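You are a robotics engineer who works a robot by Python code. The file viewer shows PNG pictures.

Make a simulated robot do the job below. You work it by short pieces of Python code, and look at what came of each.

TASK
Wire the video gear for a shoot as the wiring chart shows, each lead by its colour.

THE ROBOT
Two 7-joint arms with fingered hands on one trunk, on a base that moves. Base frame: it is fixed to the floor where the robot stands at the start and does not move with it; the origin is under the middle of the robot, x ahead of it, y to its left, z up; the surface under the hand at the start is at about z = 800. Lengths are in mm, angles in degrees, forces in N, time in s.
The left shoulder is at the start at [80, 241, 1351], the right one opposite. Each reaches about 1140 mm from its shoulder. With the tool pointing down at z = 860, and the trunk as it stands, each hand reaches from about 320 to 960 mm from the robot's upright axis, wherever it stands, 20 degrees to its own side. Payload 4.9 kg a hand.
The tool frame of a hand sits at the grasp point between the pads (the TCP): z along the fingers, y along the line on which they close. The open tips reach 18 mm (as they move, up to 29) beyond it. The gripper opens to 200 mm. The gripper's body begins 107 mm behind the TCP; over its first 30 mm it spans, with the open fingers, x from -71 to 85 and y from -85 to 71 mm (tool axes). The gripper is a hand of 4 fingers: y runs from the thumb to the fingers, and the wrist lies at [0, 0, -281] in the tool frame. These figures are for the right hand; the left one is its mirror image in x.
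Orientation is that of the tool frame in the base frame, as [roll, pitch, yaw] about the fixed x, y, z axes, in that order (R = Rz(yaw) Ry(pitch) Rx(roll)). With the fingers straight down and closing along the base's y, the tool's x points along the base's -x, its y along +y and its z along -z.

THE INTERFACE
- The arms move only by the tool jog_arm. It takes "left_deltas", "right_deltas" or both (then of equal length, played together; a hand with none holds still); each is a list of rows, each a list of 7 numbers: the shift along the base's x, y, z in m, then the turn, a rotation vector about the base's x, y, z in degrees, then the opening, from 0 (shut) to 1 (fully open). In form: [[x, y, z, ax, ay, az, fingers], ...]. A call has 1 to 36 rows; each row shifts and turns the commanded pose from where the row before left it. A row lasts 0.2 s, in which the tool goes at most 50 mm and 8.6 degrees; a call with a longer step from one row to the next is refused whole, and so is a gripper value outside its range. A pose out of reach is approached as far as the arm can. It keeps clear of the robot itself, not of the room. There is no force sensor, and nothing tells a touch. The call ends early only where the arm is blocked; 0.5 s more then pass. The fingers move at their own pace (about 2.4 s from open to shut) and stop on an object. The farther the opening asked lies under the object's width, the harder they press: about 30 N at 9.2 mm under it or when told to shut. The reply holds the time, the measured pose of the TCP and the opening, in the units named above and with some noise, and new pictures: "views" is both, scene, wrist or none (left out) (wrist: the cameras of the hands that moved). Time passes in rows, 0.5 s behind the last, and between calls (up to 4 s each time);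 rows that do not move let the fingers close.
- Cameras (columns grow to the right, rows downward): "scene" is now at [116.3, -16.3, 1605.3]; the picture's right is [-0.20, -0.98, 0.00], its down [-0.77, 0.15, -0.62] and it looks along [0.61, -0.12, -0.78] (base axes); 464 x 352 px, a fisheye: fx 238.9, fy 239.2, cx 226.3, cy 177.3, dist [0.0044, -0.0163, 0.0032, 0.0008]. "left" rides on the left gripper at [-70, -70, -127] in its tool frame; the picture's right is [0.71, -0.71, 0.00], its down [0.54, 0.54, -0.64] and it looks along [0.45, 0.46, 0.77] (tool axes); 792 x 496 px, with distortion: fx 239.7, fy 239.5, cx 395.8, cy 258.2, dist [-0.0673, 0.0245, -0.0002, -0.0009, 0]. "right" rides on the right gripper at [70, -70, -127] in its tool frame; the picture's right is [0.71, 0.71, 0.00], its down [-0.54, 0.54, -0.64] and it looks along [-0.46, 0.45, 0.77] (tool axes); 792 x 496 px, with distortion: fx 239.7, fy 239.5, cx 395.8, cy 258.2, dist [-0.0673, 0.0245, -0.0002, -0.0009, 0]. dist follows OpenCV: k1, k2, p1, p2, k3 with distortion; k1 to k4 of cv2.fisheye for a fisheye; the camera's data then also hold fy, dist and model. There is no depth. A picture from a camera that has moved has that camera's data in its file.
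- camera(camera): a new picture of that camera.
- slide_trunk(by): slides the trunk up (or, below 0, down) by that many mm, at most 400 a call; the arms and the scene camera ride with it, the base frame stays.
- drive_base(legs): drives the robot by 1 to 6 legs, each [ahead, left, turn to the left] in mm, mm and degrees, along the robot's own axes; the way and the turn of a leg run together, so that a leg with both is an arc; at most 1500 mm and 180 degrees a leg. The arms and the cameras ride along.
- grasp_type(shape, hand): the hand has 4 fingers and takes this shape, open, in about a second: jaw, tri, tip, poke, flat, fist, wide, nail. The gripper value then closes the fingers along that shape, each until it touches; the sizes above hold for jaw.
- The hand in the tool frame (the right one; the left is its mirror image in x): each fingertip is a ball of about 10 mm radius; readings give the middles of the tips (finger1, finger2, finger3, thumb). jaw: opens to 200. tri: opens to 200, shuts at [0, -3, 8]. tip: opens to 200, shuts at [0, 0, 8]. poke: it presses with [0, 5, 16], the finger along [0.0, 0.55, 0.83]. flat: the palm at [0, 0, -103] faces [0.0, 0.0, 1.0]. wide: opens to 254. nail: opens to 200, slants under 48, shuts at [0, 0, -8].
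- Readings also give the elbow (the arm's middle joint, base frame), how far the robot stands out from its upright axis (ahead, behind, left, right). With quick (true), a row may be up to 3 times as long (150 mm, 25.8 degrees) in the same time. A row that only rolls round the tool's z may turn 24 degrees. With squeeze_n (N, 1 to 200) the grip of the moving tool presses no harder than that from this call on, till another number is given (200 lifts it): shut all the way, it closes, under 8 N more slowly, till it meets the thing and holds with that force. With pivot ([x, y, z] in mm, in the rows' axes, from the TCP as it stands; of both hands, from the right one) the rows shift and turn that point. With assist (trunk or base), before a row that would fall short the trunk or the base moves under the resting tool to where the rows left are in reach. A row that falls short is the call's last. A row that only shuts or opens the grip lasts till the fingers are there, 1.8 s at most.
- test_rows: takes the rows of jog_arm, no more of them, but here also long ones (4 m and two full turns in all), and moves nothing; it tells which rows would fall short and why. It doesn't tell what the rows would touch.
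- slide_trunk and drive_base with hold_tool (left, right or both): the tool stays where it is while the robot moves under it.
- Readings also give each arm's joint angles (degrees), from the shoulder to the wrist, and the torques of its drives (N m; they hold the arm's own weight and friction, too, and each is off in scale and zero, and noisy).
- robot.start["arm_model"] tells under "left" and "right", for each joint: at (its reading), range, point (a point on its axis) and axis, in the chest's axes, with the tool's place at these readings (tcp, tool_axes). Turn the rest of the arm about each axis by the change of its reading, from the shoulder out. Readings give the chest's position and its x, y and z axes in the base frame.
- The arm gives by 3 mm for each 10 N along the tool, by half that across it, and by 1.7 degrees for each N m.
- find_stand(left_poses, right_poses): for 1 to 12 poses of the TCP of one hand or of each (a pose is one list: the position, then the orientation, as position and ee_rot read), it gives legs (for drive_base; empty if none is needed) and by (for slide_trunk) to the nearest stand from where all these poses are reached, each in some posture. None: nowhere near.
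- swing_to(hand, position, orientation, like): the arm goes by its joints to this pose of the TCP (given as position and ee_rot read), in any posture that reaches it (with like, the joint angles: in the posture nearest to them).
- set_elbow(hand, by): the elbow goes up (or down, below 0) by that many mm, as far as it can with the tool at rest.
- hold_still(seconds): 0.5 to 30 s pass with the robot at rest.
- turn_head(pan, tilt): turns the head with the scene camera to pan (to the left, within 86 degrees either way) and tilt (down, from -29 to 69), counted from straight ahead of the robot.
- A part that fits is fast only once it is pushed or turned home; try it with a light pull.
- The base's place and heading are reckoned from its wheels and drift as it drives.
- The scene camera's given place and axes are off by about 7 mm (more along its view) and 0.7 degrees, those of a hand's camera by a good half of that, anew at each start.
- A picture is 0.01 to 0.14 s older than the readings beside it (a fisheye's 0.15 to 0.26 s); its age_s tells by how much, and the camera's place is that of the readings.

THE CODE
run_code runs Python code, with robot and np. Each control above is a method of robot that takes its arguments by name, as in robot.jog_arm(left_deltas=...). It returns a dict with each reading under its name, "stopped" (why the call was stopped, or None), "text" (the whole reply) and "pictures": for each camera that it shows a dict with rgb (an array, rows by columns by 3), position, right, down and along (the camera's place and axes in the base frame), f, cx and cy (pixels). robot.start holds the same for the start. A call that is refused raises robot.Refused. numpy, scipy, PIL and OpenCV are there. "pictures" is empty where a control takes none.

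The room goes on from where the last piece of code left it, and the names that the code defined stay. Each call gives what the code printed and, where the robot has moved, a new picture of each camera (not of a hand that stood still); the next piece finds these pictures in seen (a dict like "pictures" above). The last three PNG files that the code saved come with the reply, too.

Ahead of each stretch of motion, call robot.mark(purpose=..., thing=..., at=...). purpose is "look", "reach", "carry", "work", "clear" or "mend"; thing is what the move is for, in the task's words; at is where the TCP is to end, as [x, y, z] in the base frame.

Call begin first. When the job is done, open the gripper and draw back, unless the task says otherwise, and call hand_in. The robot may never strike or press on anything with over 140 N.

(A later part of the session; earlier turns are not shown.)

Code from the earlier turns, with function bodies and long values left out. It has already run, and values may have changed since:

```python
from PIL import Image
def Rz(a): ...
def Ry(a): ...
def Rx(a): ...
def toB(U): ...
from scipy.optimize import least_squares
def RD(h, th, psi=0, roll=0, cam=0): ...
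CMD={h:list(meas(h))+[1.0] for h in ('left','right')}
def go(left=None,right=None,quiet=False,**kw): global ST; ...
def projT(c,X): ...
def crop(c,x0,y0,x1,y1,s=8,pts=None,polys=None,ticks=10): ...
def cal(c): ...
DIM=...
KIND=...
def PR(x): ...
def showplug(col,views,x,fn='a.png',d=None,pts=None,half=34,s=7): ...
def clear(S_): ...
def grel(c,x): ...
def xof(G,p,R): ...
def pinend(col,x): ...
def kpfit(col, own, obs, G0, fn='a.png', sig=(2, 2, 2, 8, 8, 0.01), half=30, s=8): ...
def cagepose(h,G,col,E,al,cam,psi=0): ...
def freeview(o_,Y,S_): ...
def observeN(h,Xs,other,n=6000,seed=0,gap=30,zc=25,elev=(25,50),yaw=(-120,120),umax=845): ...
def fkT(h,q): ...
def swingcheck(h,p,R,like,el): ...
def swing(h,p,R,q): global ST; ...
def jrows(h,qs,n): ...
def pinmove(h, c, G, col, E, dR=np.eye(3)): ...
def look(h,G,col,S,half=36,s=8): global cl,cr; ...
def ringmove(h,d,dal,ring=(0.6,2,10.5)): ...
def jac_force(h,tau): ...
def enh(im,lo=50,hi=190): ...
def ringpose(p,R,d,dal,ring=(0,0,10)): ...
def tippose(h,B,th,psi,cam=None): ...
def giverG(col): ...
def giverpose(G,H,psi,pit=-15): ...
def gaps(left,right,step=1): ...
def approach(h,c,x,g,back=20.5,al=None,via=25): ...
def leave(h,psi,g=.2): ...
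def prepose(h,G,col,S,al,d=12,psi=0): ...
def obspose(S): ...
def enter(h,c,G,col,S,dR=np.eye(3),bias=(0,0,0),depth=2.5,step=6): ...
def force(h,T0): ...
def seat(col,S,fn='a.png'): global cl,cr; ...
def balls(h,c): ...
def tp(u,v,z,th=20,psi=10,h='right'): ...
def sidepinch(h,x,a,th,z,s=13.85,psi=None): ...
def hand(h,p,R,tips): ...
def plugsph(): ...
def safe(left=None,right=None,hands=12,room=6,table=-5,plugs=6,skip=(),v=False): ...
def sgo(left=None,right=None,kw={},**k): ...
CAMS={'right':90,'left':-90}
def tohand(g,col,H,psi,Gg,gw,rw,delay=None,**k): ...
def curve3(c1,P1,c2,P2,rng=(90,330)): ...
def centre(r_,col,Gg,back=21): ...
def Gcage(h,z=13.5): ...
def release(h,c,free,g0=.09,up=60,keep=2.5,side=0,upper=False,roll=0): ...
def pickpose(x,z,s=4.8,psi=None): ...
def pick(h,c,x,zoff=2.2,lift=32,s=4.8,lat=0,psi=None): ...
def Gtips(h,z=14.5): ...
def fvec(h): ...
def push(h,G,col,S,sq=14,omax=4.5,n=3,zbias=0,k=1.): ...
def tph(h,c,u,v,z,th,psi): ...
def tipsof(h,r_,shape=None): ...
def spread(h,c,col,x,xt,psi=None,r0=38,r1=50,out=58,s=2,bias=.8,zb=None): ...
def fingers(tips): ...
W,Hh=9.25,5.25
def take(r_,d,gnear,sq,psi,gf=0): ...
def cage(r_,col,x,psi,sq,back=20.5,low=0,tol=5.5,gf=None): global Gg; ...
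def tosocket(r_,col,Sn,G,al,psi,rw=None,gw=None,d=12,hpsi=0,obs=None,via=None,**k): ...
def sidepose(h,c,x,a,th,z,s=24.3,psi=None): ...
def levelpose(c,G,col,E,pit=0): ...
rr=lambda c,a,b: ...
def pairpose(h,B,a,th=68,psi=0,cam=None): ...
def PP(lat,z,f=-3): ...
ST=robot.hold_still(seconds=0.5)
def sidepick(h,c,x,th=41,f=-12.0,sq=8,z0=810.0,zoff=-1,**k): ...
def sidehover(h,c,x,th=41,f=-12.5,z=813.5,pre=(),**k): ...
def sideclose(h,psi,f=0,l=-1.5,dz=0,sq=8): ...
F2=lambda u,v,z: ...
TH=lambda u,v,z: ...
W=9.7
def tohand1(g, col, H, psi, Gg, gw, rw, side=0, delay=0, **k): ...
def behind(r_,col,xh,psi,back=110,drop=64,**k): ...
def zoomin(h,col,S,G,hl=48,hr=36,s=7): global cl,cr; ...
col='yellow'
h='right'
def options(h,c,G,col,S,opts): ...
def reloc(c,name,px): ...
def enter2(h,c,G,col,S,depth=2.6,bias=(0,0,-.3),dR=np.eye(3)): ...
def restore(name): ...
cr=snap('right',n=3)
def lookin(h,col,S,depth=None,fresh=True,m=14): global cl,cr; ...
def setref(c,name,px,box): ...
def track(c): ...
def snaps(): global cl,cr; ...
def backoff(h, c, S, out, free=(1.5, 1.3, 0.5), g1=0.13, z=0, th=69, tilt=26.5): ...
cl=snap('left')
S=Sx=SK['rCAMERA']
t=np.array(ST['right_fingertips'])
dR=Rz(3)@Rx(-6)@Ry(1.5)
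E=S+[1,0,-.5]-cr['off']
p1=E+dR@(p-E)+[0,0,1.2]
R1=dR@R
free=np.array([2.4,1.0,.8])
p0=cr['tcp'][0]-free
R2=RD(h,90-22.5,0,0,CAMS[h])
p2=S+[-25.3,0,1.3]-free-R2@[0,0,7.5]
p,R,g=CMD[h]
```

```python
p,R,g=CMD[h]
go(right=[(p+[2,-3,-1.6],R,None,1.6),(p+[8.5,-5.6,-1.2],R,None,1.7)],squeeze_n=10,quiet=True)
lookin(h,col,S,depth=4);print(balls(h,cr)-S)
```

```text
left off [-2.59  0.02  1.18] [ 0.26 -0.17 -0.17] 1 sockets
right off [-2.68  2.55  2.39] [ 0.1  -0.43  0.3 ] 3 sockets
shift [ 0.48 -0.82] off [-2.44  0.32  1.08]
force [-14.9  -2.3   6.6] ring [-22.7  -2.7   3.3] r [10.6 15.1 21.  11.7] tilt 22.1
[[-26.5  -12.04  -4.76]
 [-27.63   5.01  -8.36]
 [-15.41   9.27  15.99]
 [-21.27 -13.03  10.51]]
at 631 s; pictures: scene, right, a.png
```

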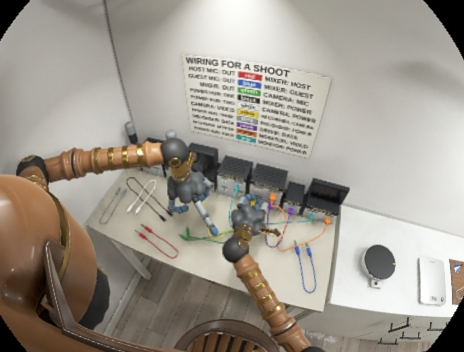

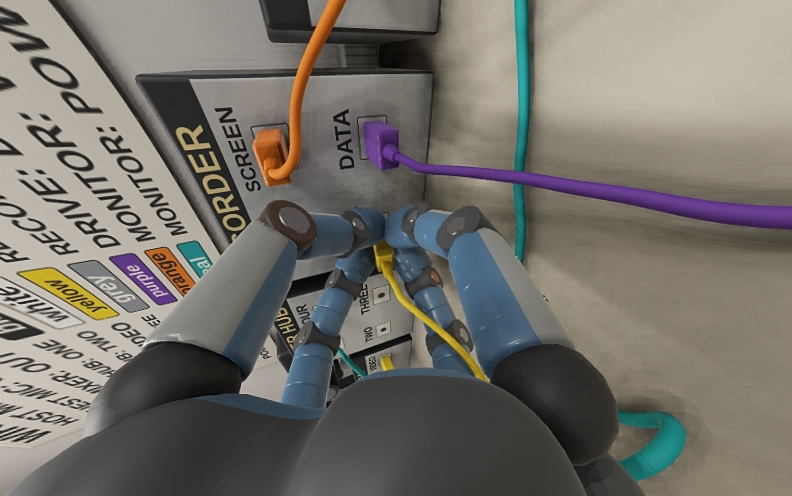

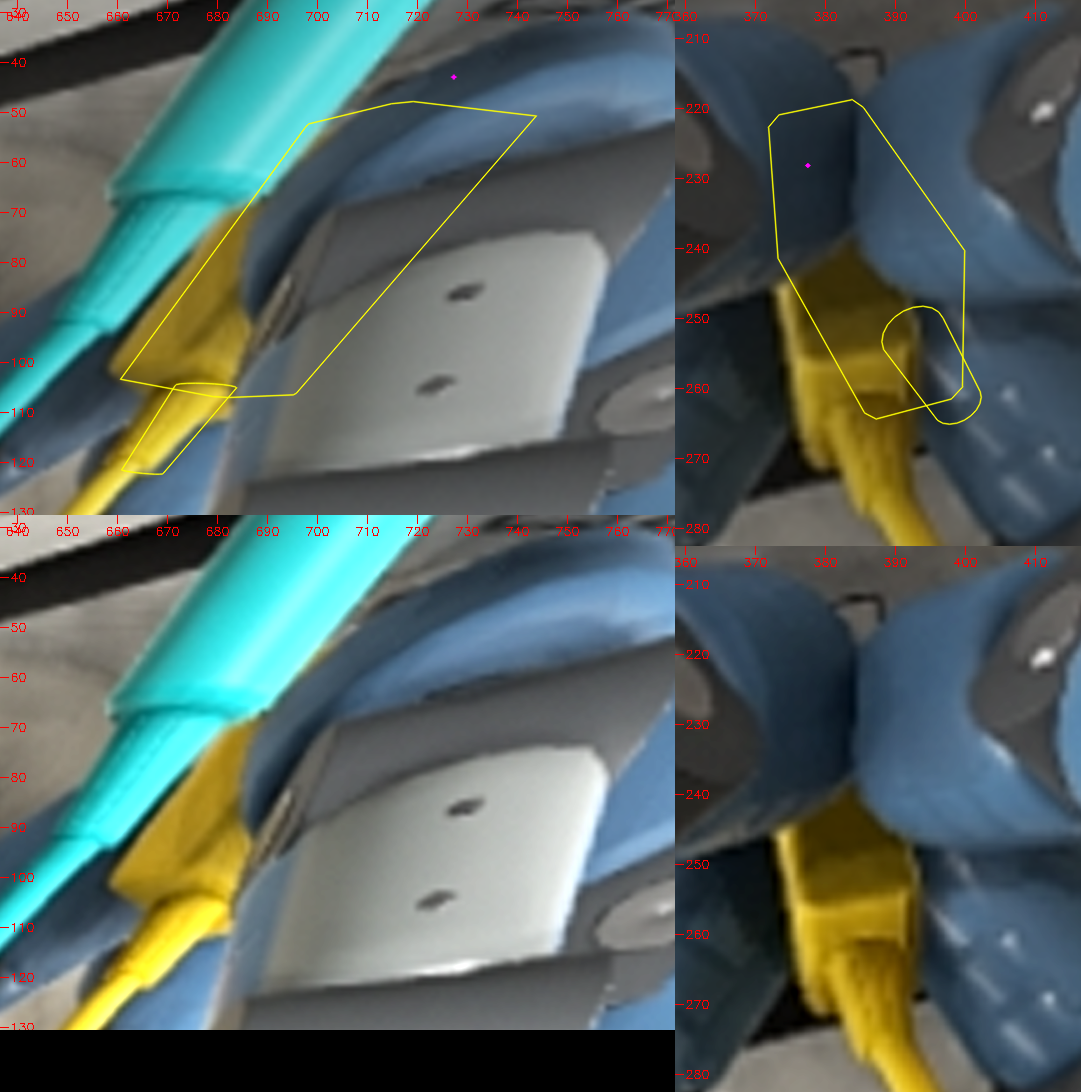

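```python
x0=np.r_[S-[20,-4,-2.5],-11,-7,0]
x1,G1=kpfit(col,cr,[(cl,(-27.7,W,-Hh),(658,101.3),.8),(cl,(-27.7,-W,-Hh),(667,106),3),(cl,(-27.7,-W,Hh),(683,111.5),1.2),(cl,-38.7,(663.5,119.5),.8),(cr,(-27.7,-W,Hh),(376.8,256),.7),(cr,(-27.7,-W,-Hh),(392.3,253.7),.8),(cr,(-27.7,W,Hh),(377.7,272),.8),(cr,-38.7,(387.5,277.5),1)],grel(cr,x0),sig=(1.5,2,2,8,8,10),half=40,s=8)
print(pinend(col,x1)-S,'\n',(balls('right',cr)-x1[:3])@PR(x1));t=np.array(ST['right_fingertips'])
```

```text
res [ 0.14 -0.47  0.74  0.77  2.77 -0.69 -0.44  0.52  1.05  0.49  1.05  0.79  0.08  0.17  0.35  0.21] plug [884.25  93.59 841.92 -15.85 -11.02  -0.56] 
 in hand: centre [-7.82  5.37  9.1 ] axis [  6.79 -31.89  94.54] pin end [-6.34 -1.6  29.75] | pin at [904.88  87.73 837.75]
[ 0.86 -1.34 -1.41] 
 [[ -0.47 -17.69  -7.94]
 [ -5.42  -1.56 -12.4 ]
 [  0.32   5.62  13.59]
 [  1.81 -17.37   8.08]]
at 631 s; pictures: a.png
```

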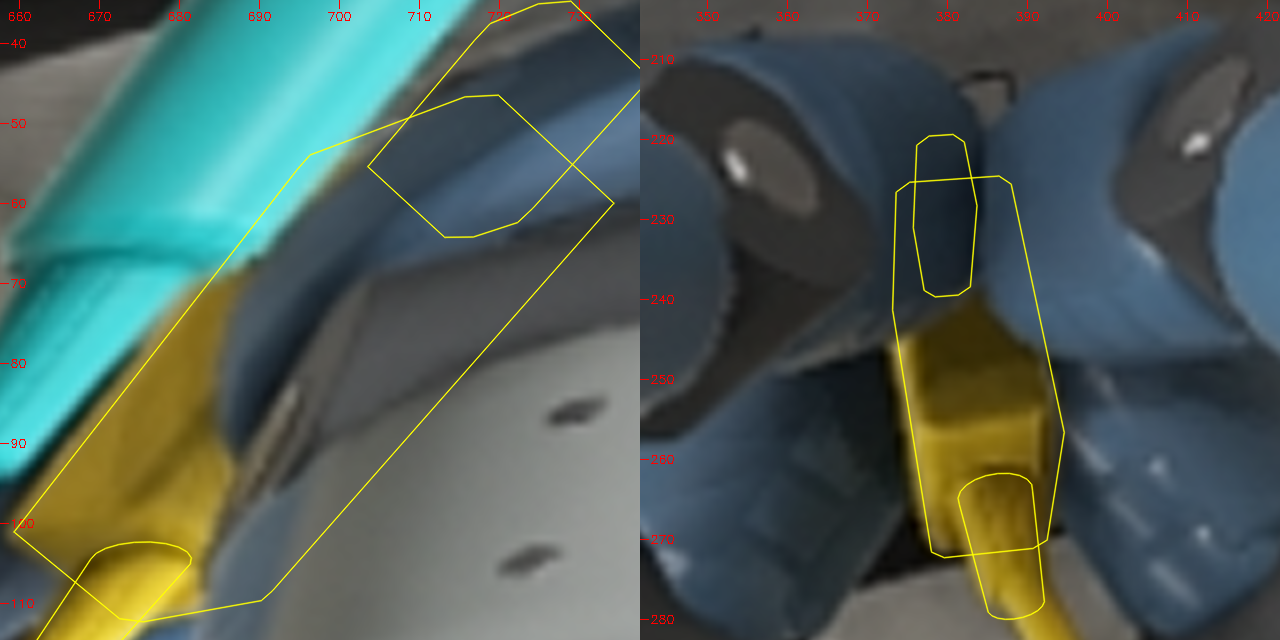

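```python
p,R,g=CMD[h]
go(right=[(p+[-3.5,-1.5,-.5],R,None,2),(*ringpose(p,R,[-4.3,-5.2,-5],2.2),None,1.6,2)],squeeze_n=8,quiet=True)
lookin(h,col,S,depth=1.5);print(balls(h,cr)-S)
```

```text
left off [-2.24  0.11  0.95] [ 0.25 -0.16 -0.17] 1 sockets
right off [1.   3.56 4.47] [-0.05 -0.66  0.47] 2 sockets
shift [0.03 0.27] off [-2.1   0.04  0.72]
force [-2.7  3.1 10. ] ring [-23.1  -7.3   0.9] r [10.3 15.1 20.9 10.9] tilt 24.0
[[-28.46 -15.62  -7.09]
 [-28.57   0.78 -10.98]
 [-14.8    1.98  15.  ]
 [-20.48 -16.39   6.86]]
at 633 s; pictures: scene, right, a.png
```

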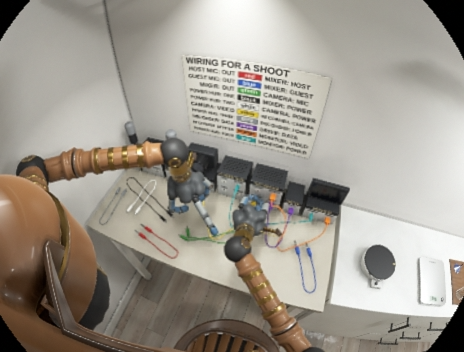

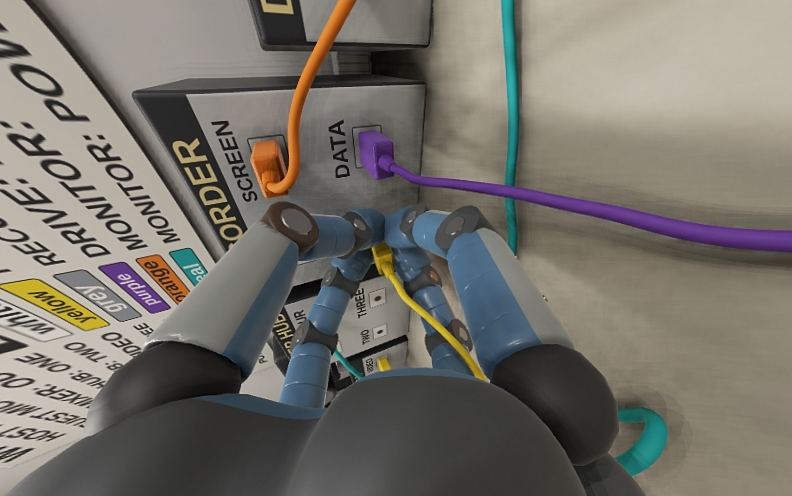

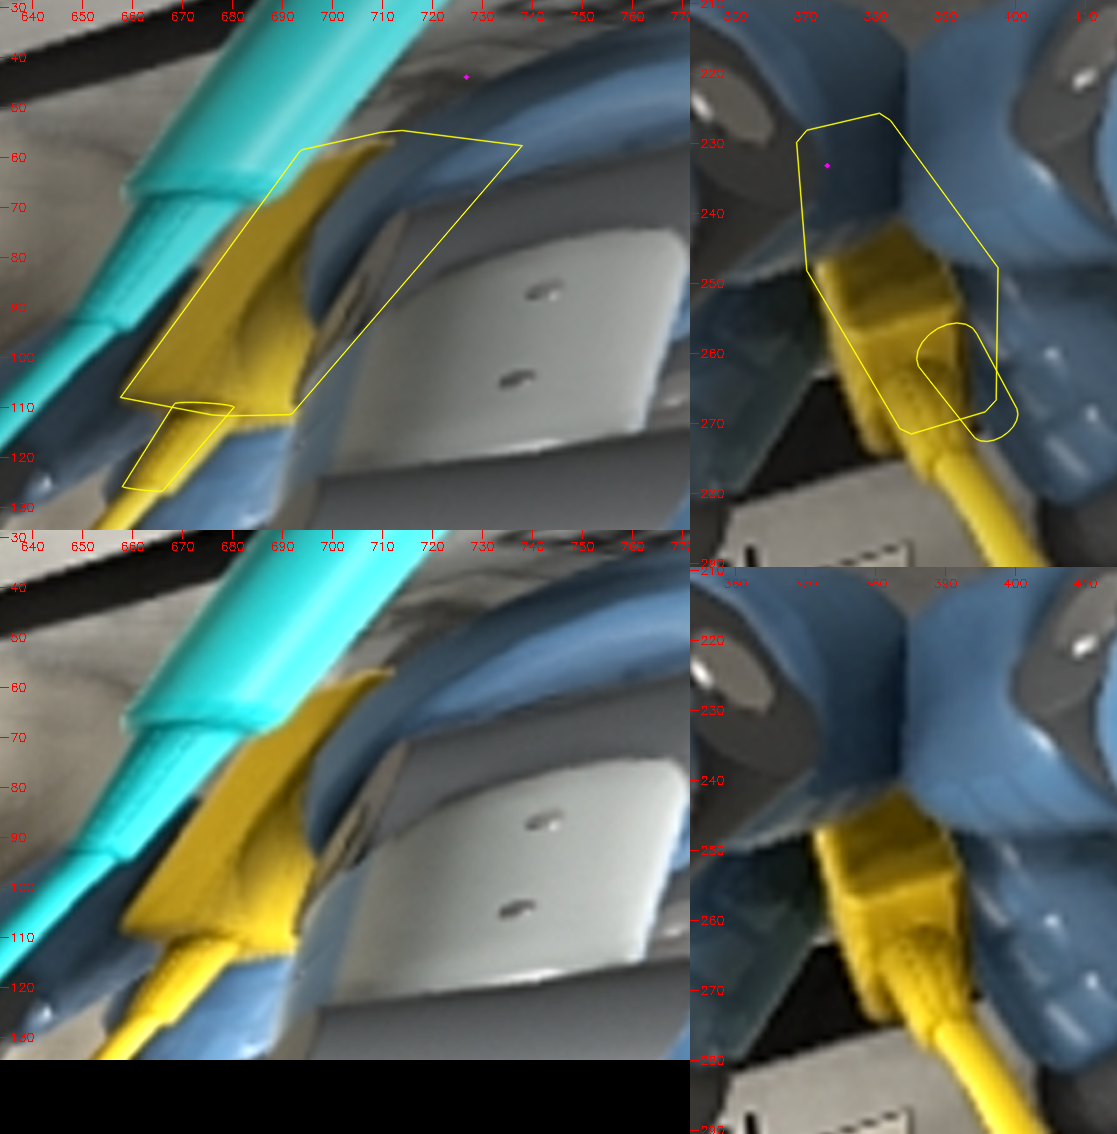

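```python
p,R,g=CMD[h]
go(right=[(p+[.6,-1,-.3],R,None,1),(None,None,None),(None,None,None)],squeeze_n=4.5,quiet=True)
lookin(h,col,S,depth=1.5);print(balls(h,cr)-S)
```

```text
left off [-2.33 -0.16  1.22] [ 0.25 -0.17 -0.17] 1 sockets
right off [-0.01  2.72  3.1 ] [-0.11 -0.38  0.31] 2 sockets
shift [-1.26  0.38] off [-2.2  -0.06  1.19]
force [-9.2 -2.1  7.7] ring [-23.3  -9.3  -1.7] r [10.  16.3 19.9 11.3] tilt 24.3
[[-27.3  -17.25  -9.27]
 [-29.02  -1.43 -14.61]
 [-15.73   0.6   11.89]
 [-21.07 -19.03   5.  ]]
at 634 s; pictures: scene, a.png
```

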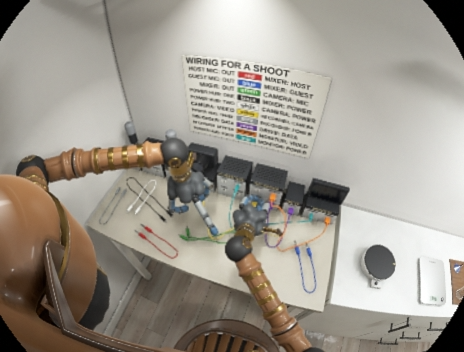

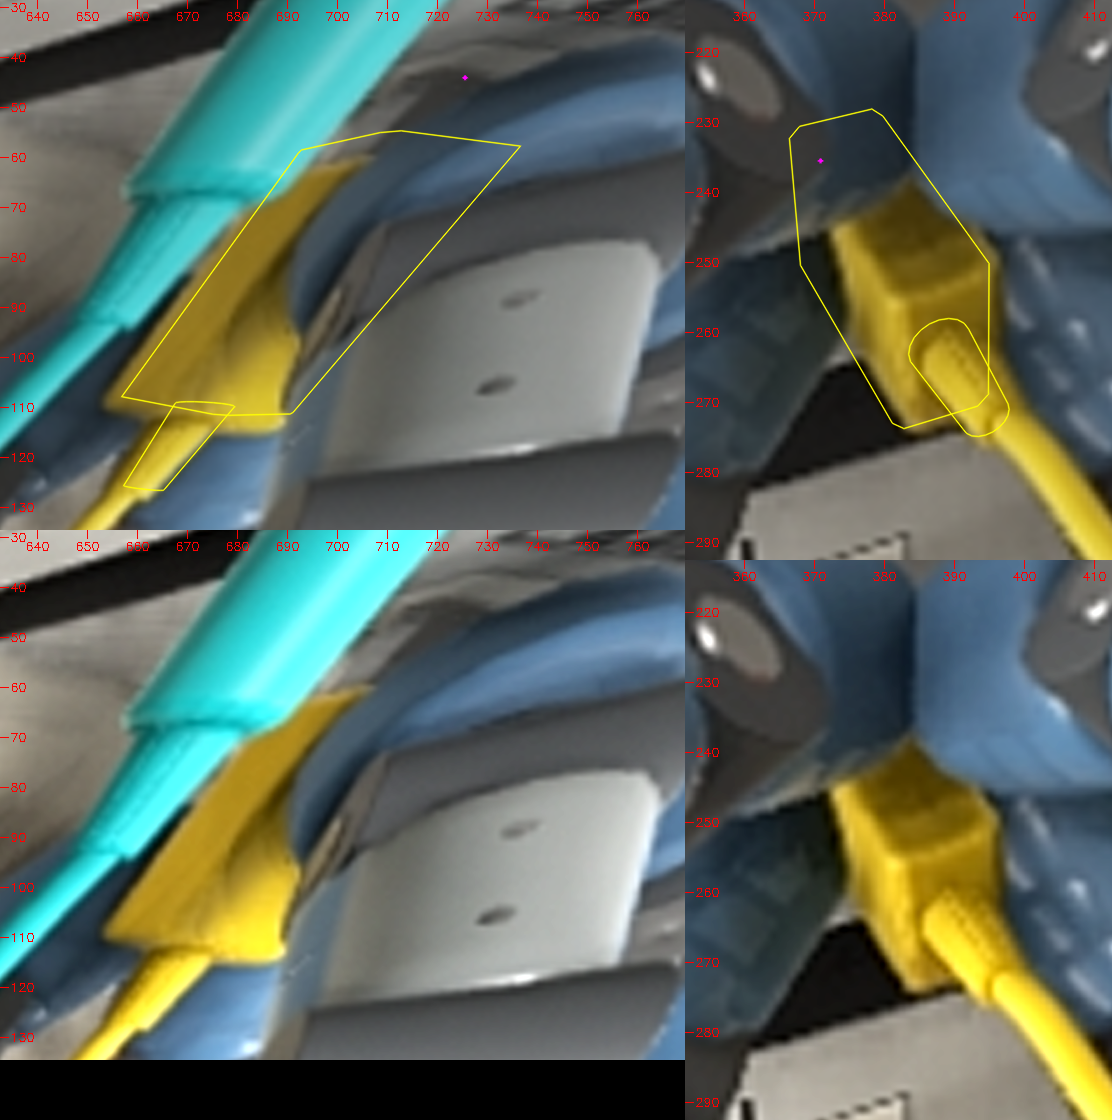

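```python
x0=np.r_[S-[21.5,0,1],0,0,0]
x1,G1=kpfit(col,cr,[(cl,(-27.7,W,-Hh),(653,109.7),.8),(cl,(-27.7,-W,Hh),(689.5,114.5),1),(cl,(0,W,Hh),(708.5,59.3),1.2),(cl,-38.7,(658,128),.8),(cr,(-27.7,-W,Hh),(383,255.3),.7),(cr,(-27.7,-W,-Hh),(396.7,251),.8),(cr,(-27.7,W,Hh),(383.7,274.5),.8),(cr,-38.7,(396,274.5),1)],grel(cr,x0),sig=(2,2,2,8,8,10),half=40,s=8)
print(pinend(col,x1)-S,'\n',(balls('right',cr)-x1[:3])@PR(x1));t=np.array(ST['right_fingertips'])
Image.fromarray(enh(crop(cal(cl),690,25,760,70,16,pts=projT(cal(cl),np.array([S+[0,a*7,b*2.25] for a in(1,-1) for b in(1,-1)]+[S]))),40,170)).save('b.png')
```

```text
res [ 0.02 -0.05 -0.34  0.19 -0.14 -0.37 -0.04  0.19 -0.45 -0.16  0.16 -0.19 -0.19  0.15  0.12 -0.06] plug [881.82  88.09 838.15  -3.9   -1.04  -2.24] 
 in hand: centre [-8.34  5.63  7.41] axis [-22.68 -33.05  91.62] pin end [-13.29  -1.6   27.43] | pin at [903.62  86.61 837.76]
[-0.41 -2.46 -1.4 ] 
 [[ -3.83 -16.25  -8.98]
 [ -6.52  -0.39 -13.75]
 [  6.11   1.5   13.07]
 [  2.25 -18.16   5.33]]
at 634 s; pictures: a.png, b.png
```

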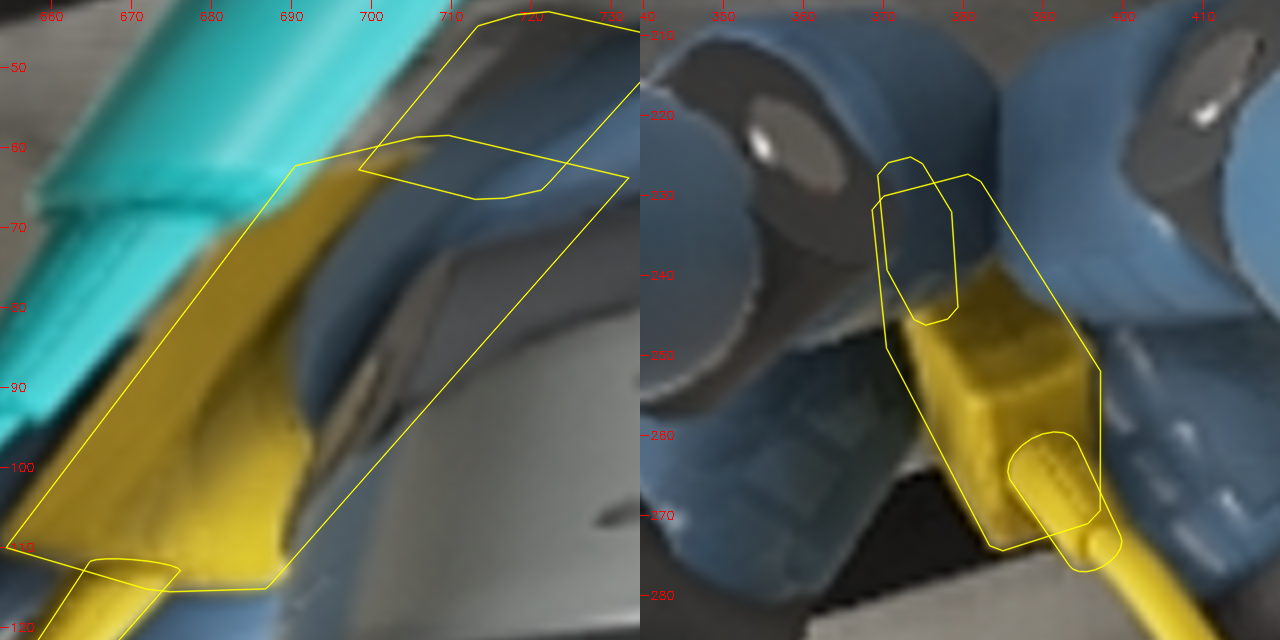

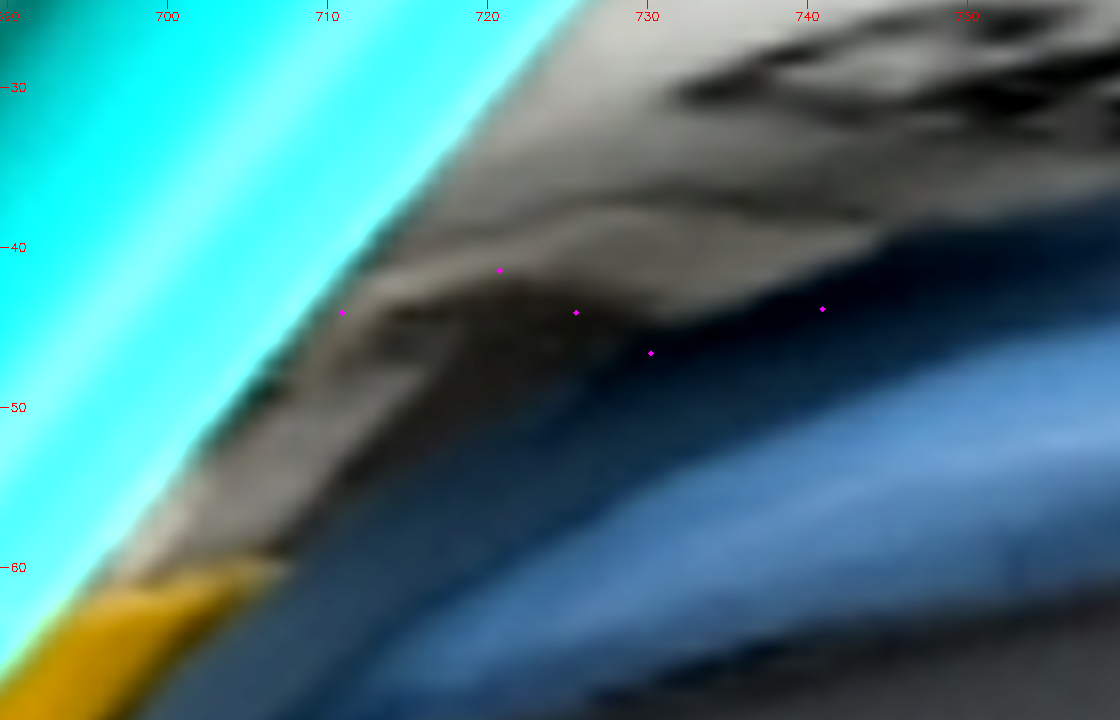

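```python
p,R,g=CMD[h];dR=Rz(3.5)@Ry(-.8);E=S+[0,-2.4,-1.4]-cr['off'];p1=E+dR@(p-E)+[-.8,3.6,3.2];R1=dR@R
go(right=[(p1,R1,None,1.5,2)],squeeze_n=6,quiet=True)
lookin(h,col,S,depth=1.5);print(balls(h,cr)-S)
```

```text
left off [-2.07 -0.34  1.13] [ 0.26 -0.16 -0.17] 1 sockets
right off [1.53 0.16 1.6 ] [-0.31 -0.02 -0.13] 3 sockets
shift [-2.16  1.04] off [-2.04 -0.33  1.18]
force [-4.  -1.6  2. ] ring [-21.8 -10.4  -0.4] r [10.  15.4 19.1 11.3] tilt 23.9
[[-25.6  -17.9   -7.94]
 [-27.54  -3.38 -13.18]
 [-14.76  -0.99  13.19]
 [-19.38 -19.29   6.37]]
at 634 s; pictures: scene, right, a.png
```

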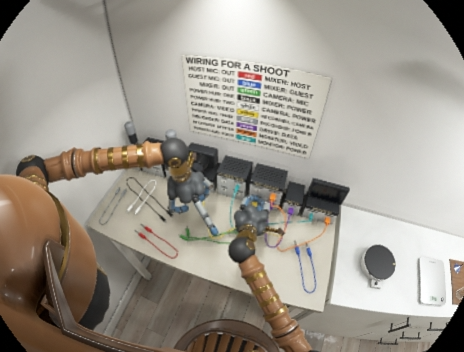

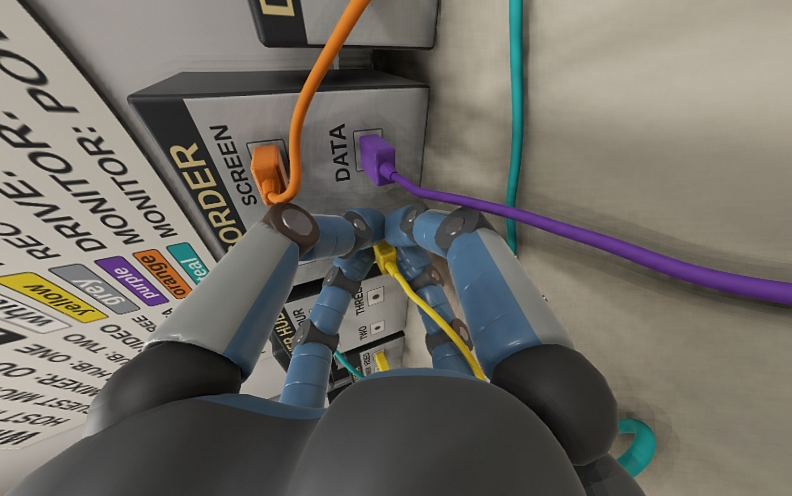

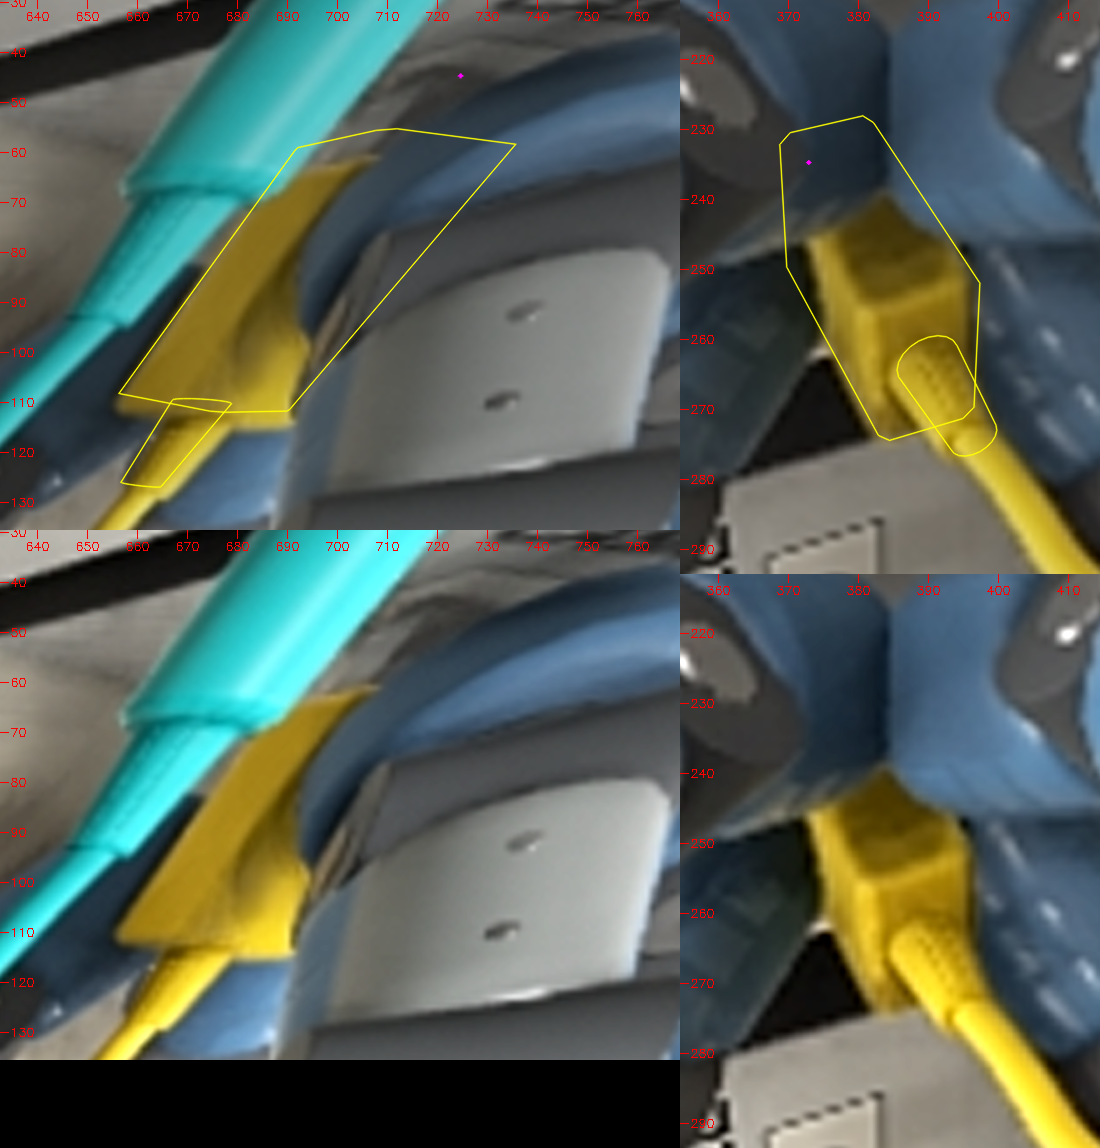

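```python
p,R,g=CMD[h]
go(right=[(p+[-2.2,1.2,.8],R,None,1.5),(p+[-2.4,3.4,2.4],R,None,1.5)],quiet=True)
lookin(h,col,S,depth=0);print(balls(h,cr)-S)
Image.fromarray(enh(crop(cal(cl),690,25,760,70,16,pts=projT(cal(cl),np.array([S+[0,a*7,b*2.25] for a in(1,-1) for b in(1,-1)]+[S]))),40,170)).save('b.png')
```

```text
left off [-1.95 -0.05  1.  ] [ 0.26 -0.16 -0.17] 1 sockets
right off [ 3.14  1.44 -0.18] [-0.32  0.04 -0.24] 3 sockets
shift [-1.41  1.56] off [-1.81 -0.35  0.71]
force [-3.3 -1.9  0.5] ring [-23.1  -5.7  -0. ] r [10.8 15.2 17.7 11.3] tilt 24.0
[[-27.47 -13.64  -7.54]
 [-28.13   1.88 -12.06]
 [-16.5    3.45  12.53]
 [-20.18 -14.63   6.98]]
at 636 s; pictures: scene, right, a.png, b.png
```

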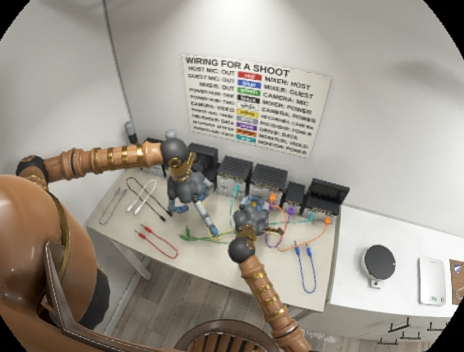

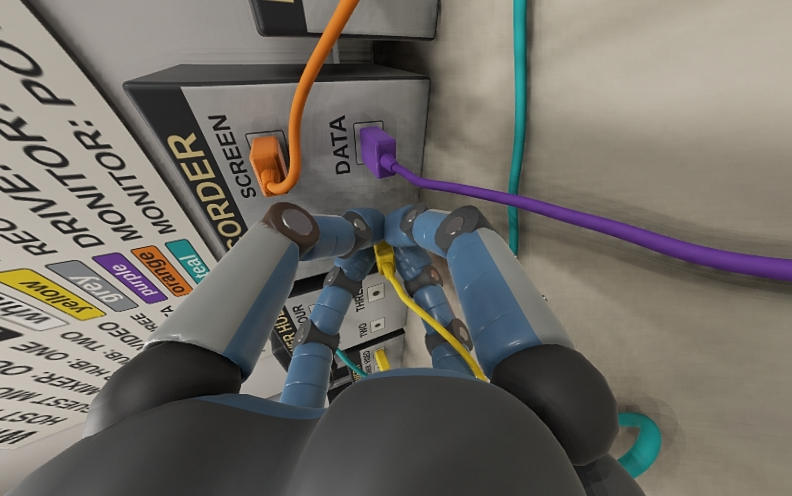

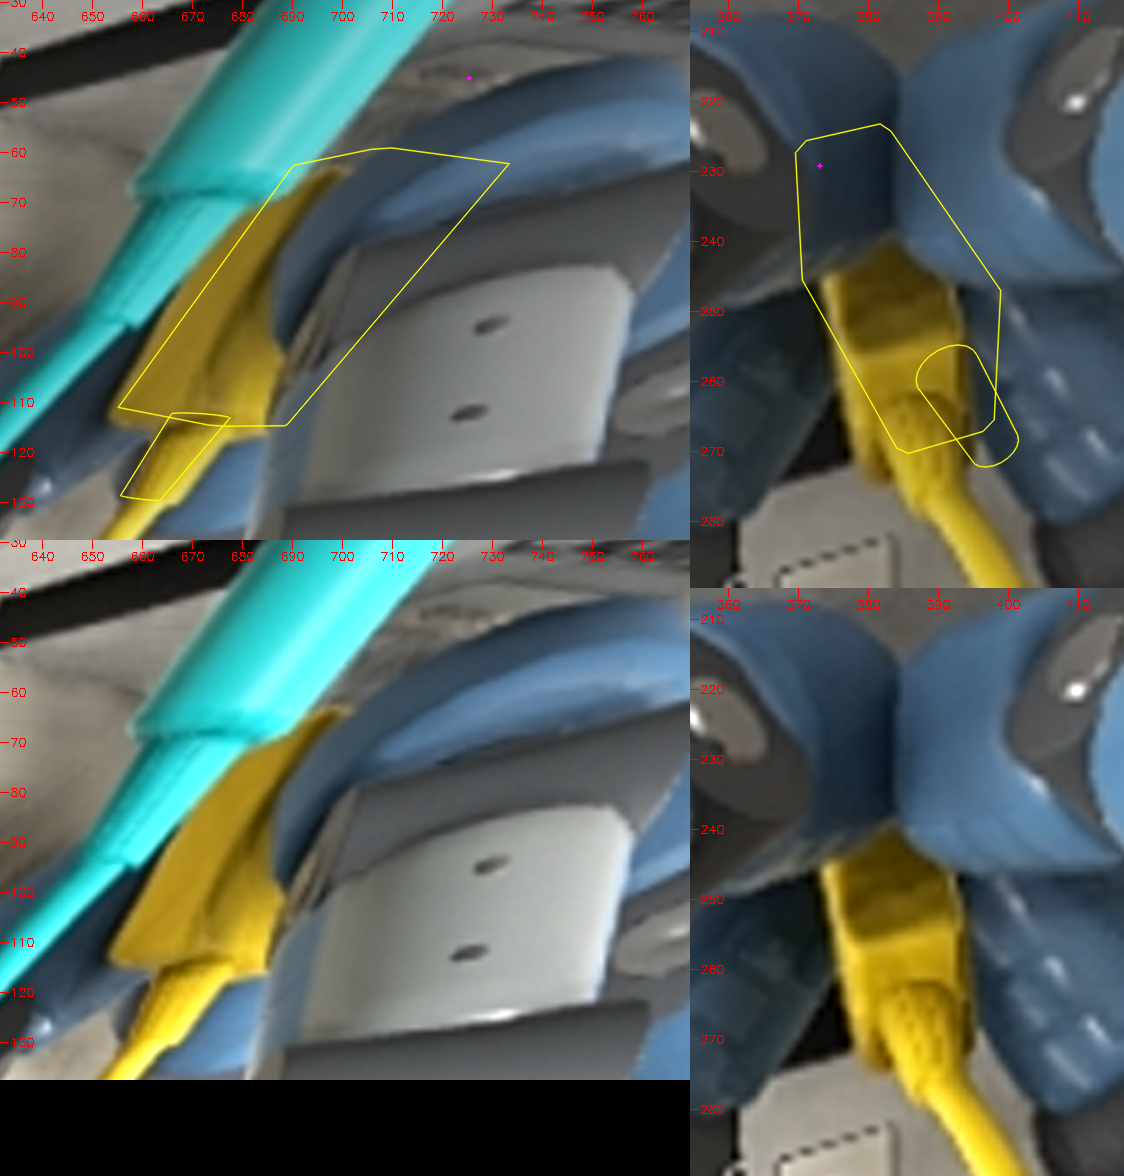

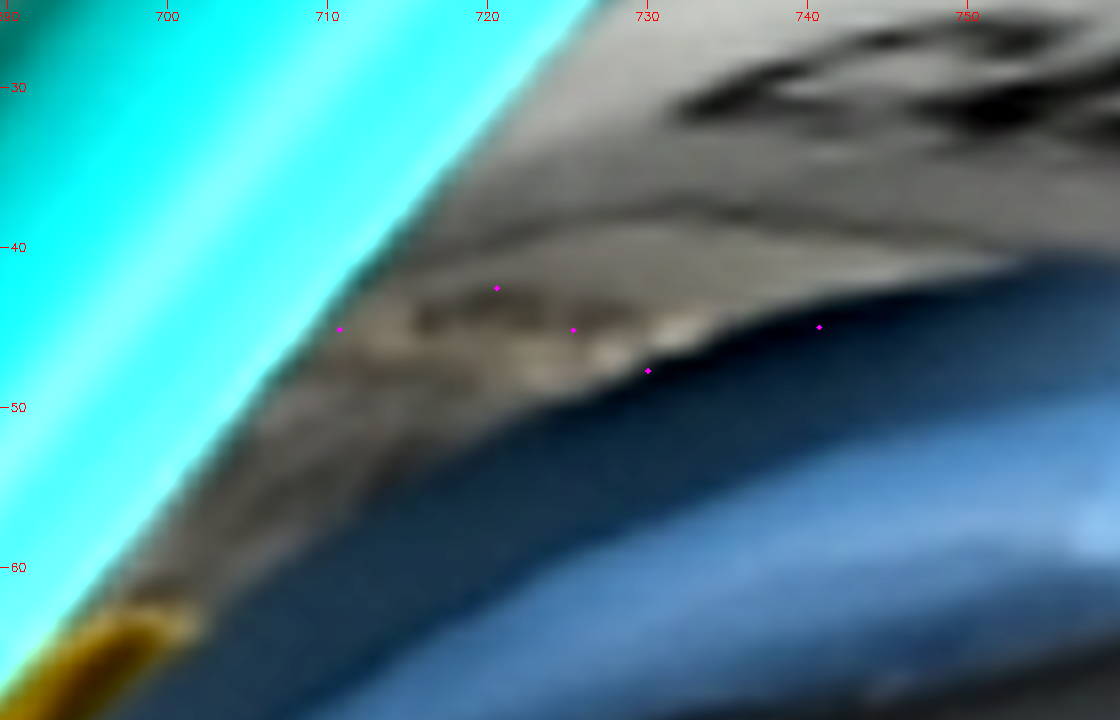

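```python
x0=np.r_[S-[23,-2,0],-3,-10,0]
x1,G1=kpfit(col,cr,[(cl,(-27.7,W,-Hh),(653,113.7),.8),(cl,(-27.7,-W,Hh),(685.5,116.7),1),(cl,(0,W,Hh),(700.5,62.3),1.2),(cl,-38.7,(662.5,131.5),.8),(cr,(-27.7,-W,Hh),(378,256),.7),(cr,(-27.7,-W,-Hh),(392,253),.8),(cr,(-27.7,W,Hh),(380,274.7),.8),(cr,-38.7,(388,278),1)],grel(cr,x0),sig=(2,2,3,8,8,10),half=40,s=8)
print(pinend(col,x1)-S,'\n',(balls('right',cr)-x1[:3])@PR(x1));t=np.array(ST['right_fingertips']);options(h,cr,G1,col,S,[(3,0,0),(3,0,-4),(3,0,-6),(3,0,-8)])
```

```text
res [-0.03 -0.05  2.09 -0.11 -0.09 -0.23 -0.3  -0.17  0.26  0.35  1.2   0.63 -0.08  0.21  0.65  0.09] plug [879.86  90.88 840.02  -5.48 -12.64  -3.59] 
 in hand: centre [-6.73  5.26  5.57] axis [ -3.1  -23.9   97.05] pin end [-7.41  0.04 26.78] | pin at [901.09  88.84 835.24]
[-2.93 -0.22 -3.92] 
 [[  0.07 -15.13  -9.56]
 [ -1.04   0.53 -13.46]
 [  4.73   1.54  13.14]
 [  4.06 -16.41   6.17]]
(3, 0, 0) table 8.1 30 [879.68  90.01 843.99  -2.17 -12.63  -3.26]
(3, 0, -4) table 2.5 30 [879.4   90.   842.5   -2.1   -8.64  -2.89]
(3, 0, -6) table -0.3 30 [879.3   89.99 841.74  -2.08  -6.65  -2.72]
(3, 0, -8) table -3.0 30 [879.22  89.99 840.99  -2.06  -4.66  -2.54]
at 636 s; pictures: a.png
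```

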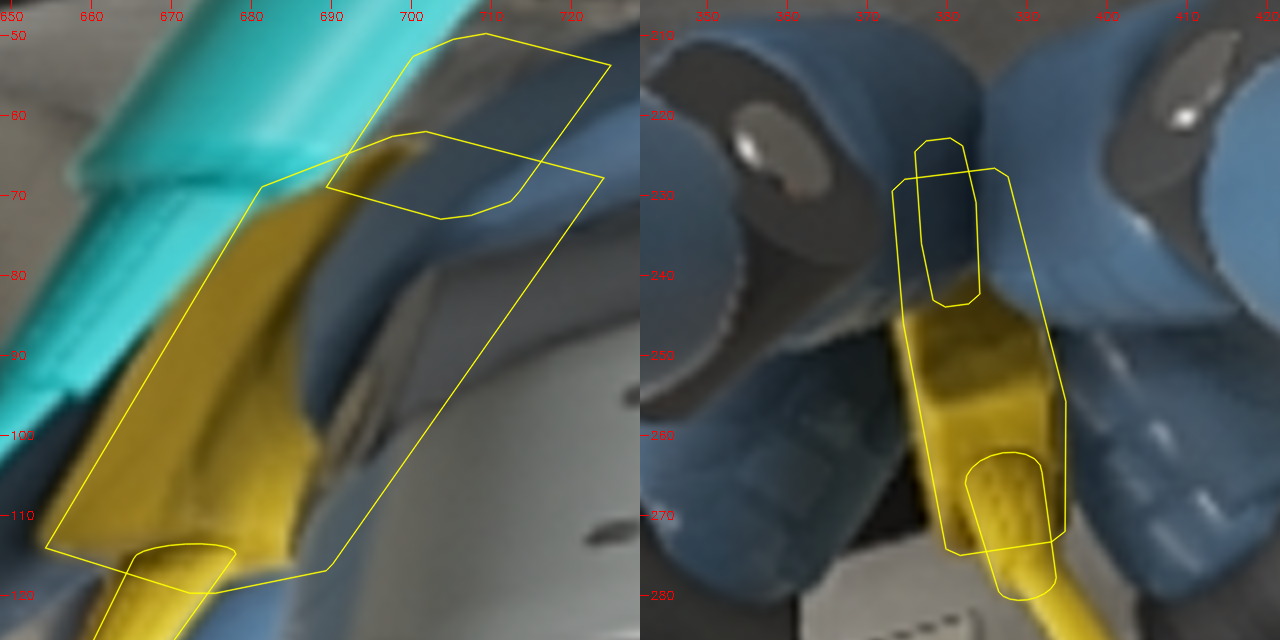

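```python
def kpfit2(col,own,obs,edges,G0,fn='a.png',sig=(2,2,2,8,8,8),half=40,s=8):
    # edges: (view, (y,z) of a lengthwise edge, pixel, sigma)
    p,R=own['tcp'];x0=xof(G0,p,R);L=DIM[KIND[col]]['L']/2;cs=[cal(o[0]) for o in obs];ce=[cal(o[0]) for o in edges]
    def f(y):
        P_=PR(y);r=[(projT(c,y[:3]+P_@(np.r_[o[1],0,0][:3]+[L,0,0]))[0]-o[2])/o[3] for c,o in zip(cs,obs)]
        for c,o in zip(ce,edges):
            a,b=projT(c,y[:3]+np.array([[-L,*o[1]],[L,*o[1]]])@P_.T);d=(b-a)/np.linalg.norm(b-a);e=np.array(o[2])-a;r.append([(e[0]*d[1]-e[1]*d[0])/o[3]])
        return np.r_[np.concatenate(r),(y-x0)/np.array(sig)]
    s_=least_squares(f,x0);x=s_.x;G=grel(own,x);J=s_.jac;Cv=np.linalg.inv(J.T@J);E=np.array([(pinend(col,x+1e-3*e)-pinend(col,x))/1e-3 for e in np.eye(6)])
    print('res',s_.fun[:-6].round(1),'\nplug',x,'pin-socket',pinend(col,x)-S,'+-',np.sqrt(np.diag(E.T@Cv@E)))
    vs=[];[vs.append(o[0]) for o in obs if not any(o[0] is v for v in vs)]
    if fn: showplug(col,vs,x,fn,half=half,s=s)
    return x,G
x1,G1=kpfit2(col,cr,[(cl,(-27.7,W,-Hh),(653,113.7),.8),(cl,(0,W,Hh),(700.5,62.3),1),(cl,-38.7,(662.5,131.5),.8),(cr,(-27.7,-W,Hh),(378,256),.7),(cr,(-27.7,-W,-Hh),(392,253),.8),(cr,(-27.7,W,Hh),(380,274.7),.8),(cr,-38.7,(388,278),1)],
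 [(cl,(W,-Hh),(677,75),.7),(cl,(W,-Hh),(667.5,89),.7),(cr,(-W,Hh),(373.7,245.5),.7),(cr,(-W,-Hh),(390,244),.8)],G1,sig=(2,2,3,8,8,10))
Image.fromarray(np.hstack([enh(crop(cal(cl),640,40,740,140,7),20,190),enh(crop(cal(cr),360,230,410,280,14),5,170)])).save('b.png')
```

```text
res [ 0.7  0.3 -0.4 -0.8  0.5 -0.5 -1.7  0.8  1.2  0.4  0.2  0.8  1.5 -0.5 -0.4  1.   0.9  0.3] 
plug [880.12  90.81 840.74  -3.91 -11.38  -6.91] pin-socket [-2.53  0.28 -2.73] +- [0.31 1.02 0.71]
at 636 s; pictures: a.png, b.png
```

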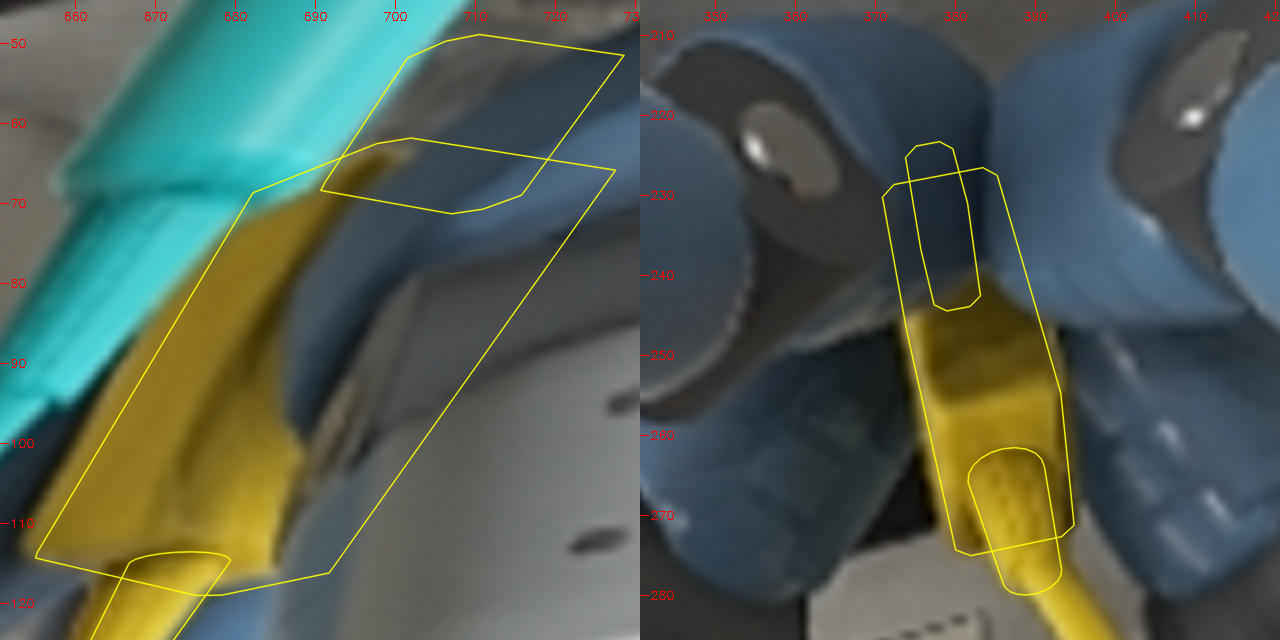

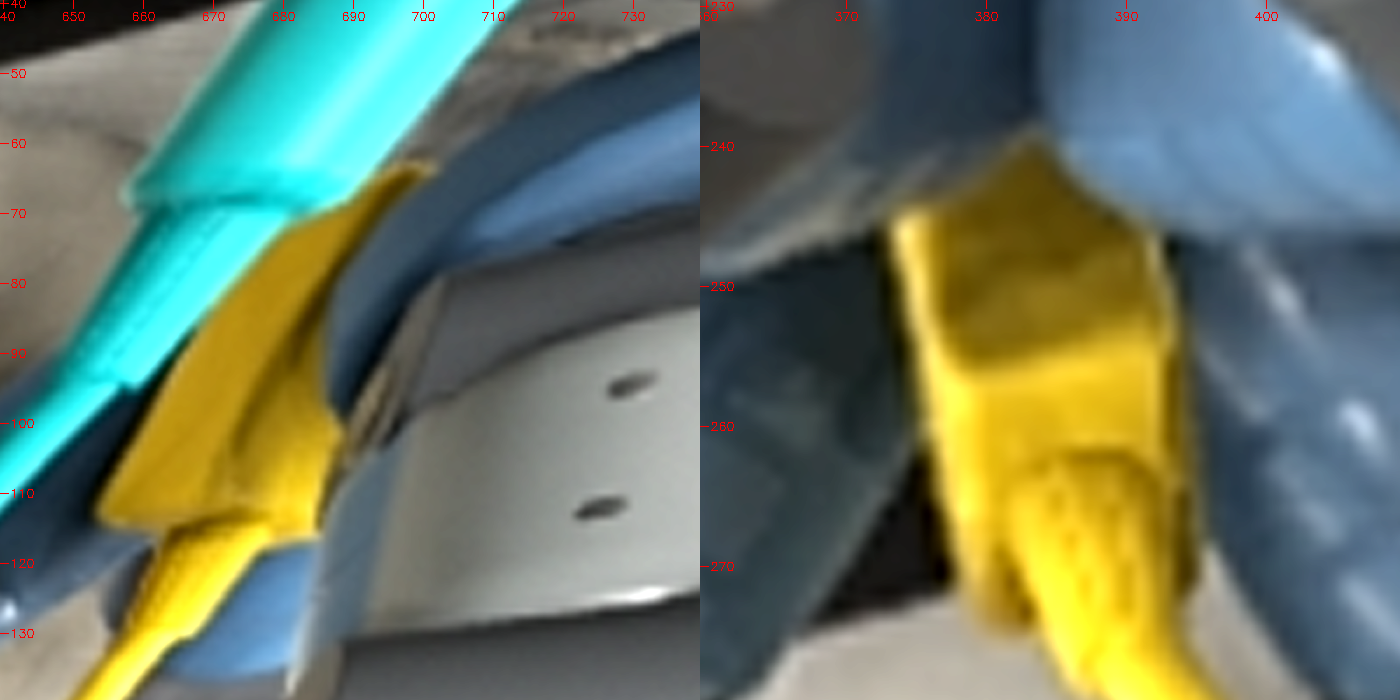

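```python
x1=np.array([880.05,90.85,840.5,-4.5,-11.8,-5.5]);Gc=grel(cr,x1);options(h,cr,Gc,col,S,[(4,4.5,-5),(4,4.5,-7)])
pa,Ra=pinmove(h,cr,Gc,col,S+[-1.6,0,-.2],Rz(4)@Rx(4.5)@Ry(-5.5))
go(right=[(pa,Ra,None,2,3)],quiet=True)
lookin(h,col,S,depth=-1.5);x=xof(Gc,*cr['tcp']);print(x,pinend(col,x)-S)
Image.fromarray(np.hstack([enh(crop(cal(cl),640,30,750,140,7,pts=projT(cal(cl),np.array([S+[0,a*7,b*2.25] for a in(1,-1) for b in(1,-1)]+[S]))),20,190),enh(crop(cal(cr),358,225,413,280,14),5,170)])).save('b.png')
```

```text
(4, 4.5, -5) table -1.8 12 [879.3   89.04 841.92   0.42  -7.1   -0.28]
(4, 4.5, -7) table -4.3 12 [879.22  89.09 841.17   0.27  -5.11  -0.16]
left off [-2.09 -0.14  1.04] [ 0.25 -0.16 -0.17] 1 sockets
right off [2.17 1.98 0.5 ] [-0.13  0.01  0.05] 2 sockets
shift [-1.8   1.32] off [-1.92 -0.33  0.93]
force [ 1.2 -0.8  0.3] ring [-22.7  -6.8   1.2] r [10.8 15.2 17.7 11.3] tilt 18.1
[879.7   89.59 842.2    0.42  -6.61  -0.38] [-2.62  0.69  0.53]
at 637 s; pictures: scene, right, a.png, b.png
```

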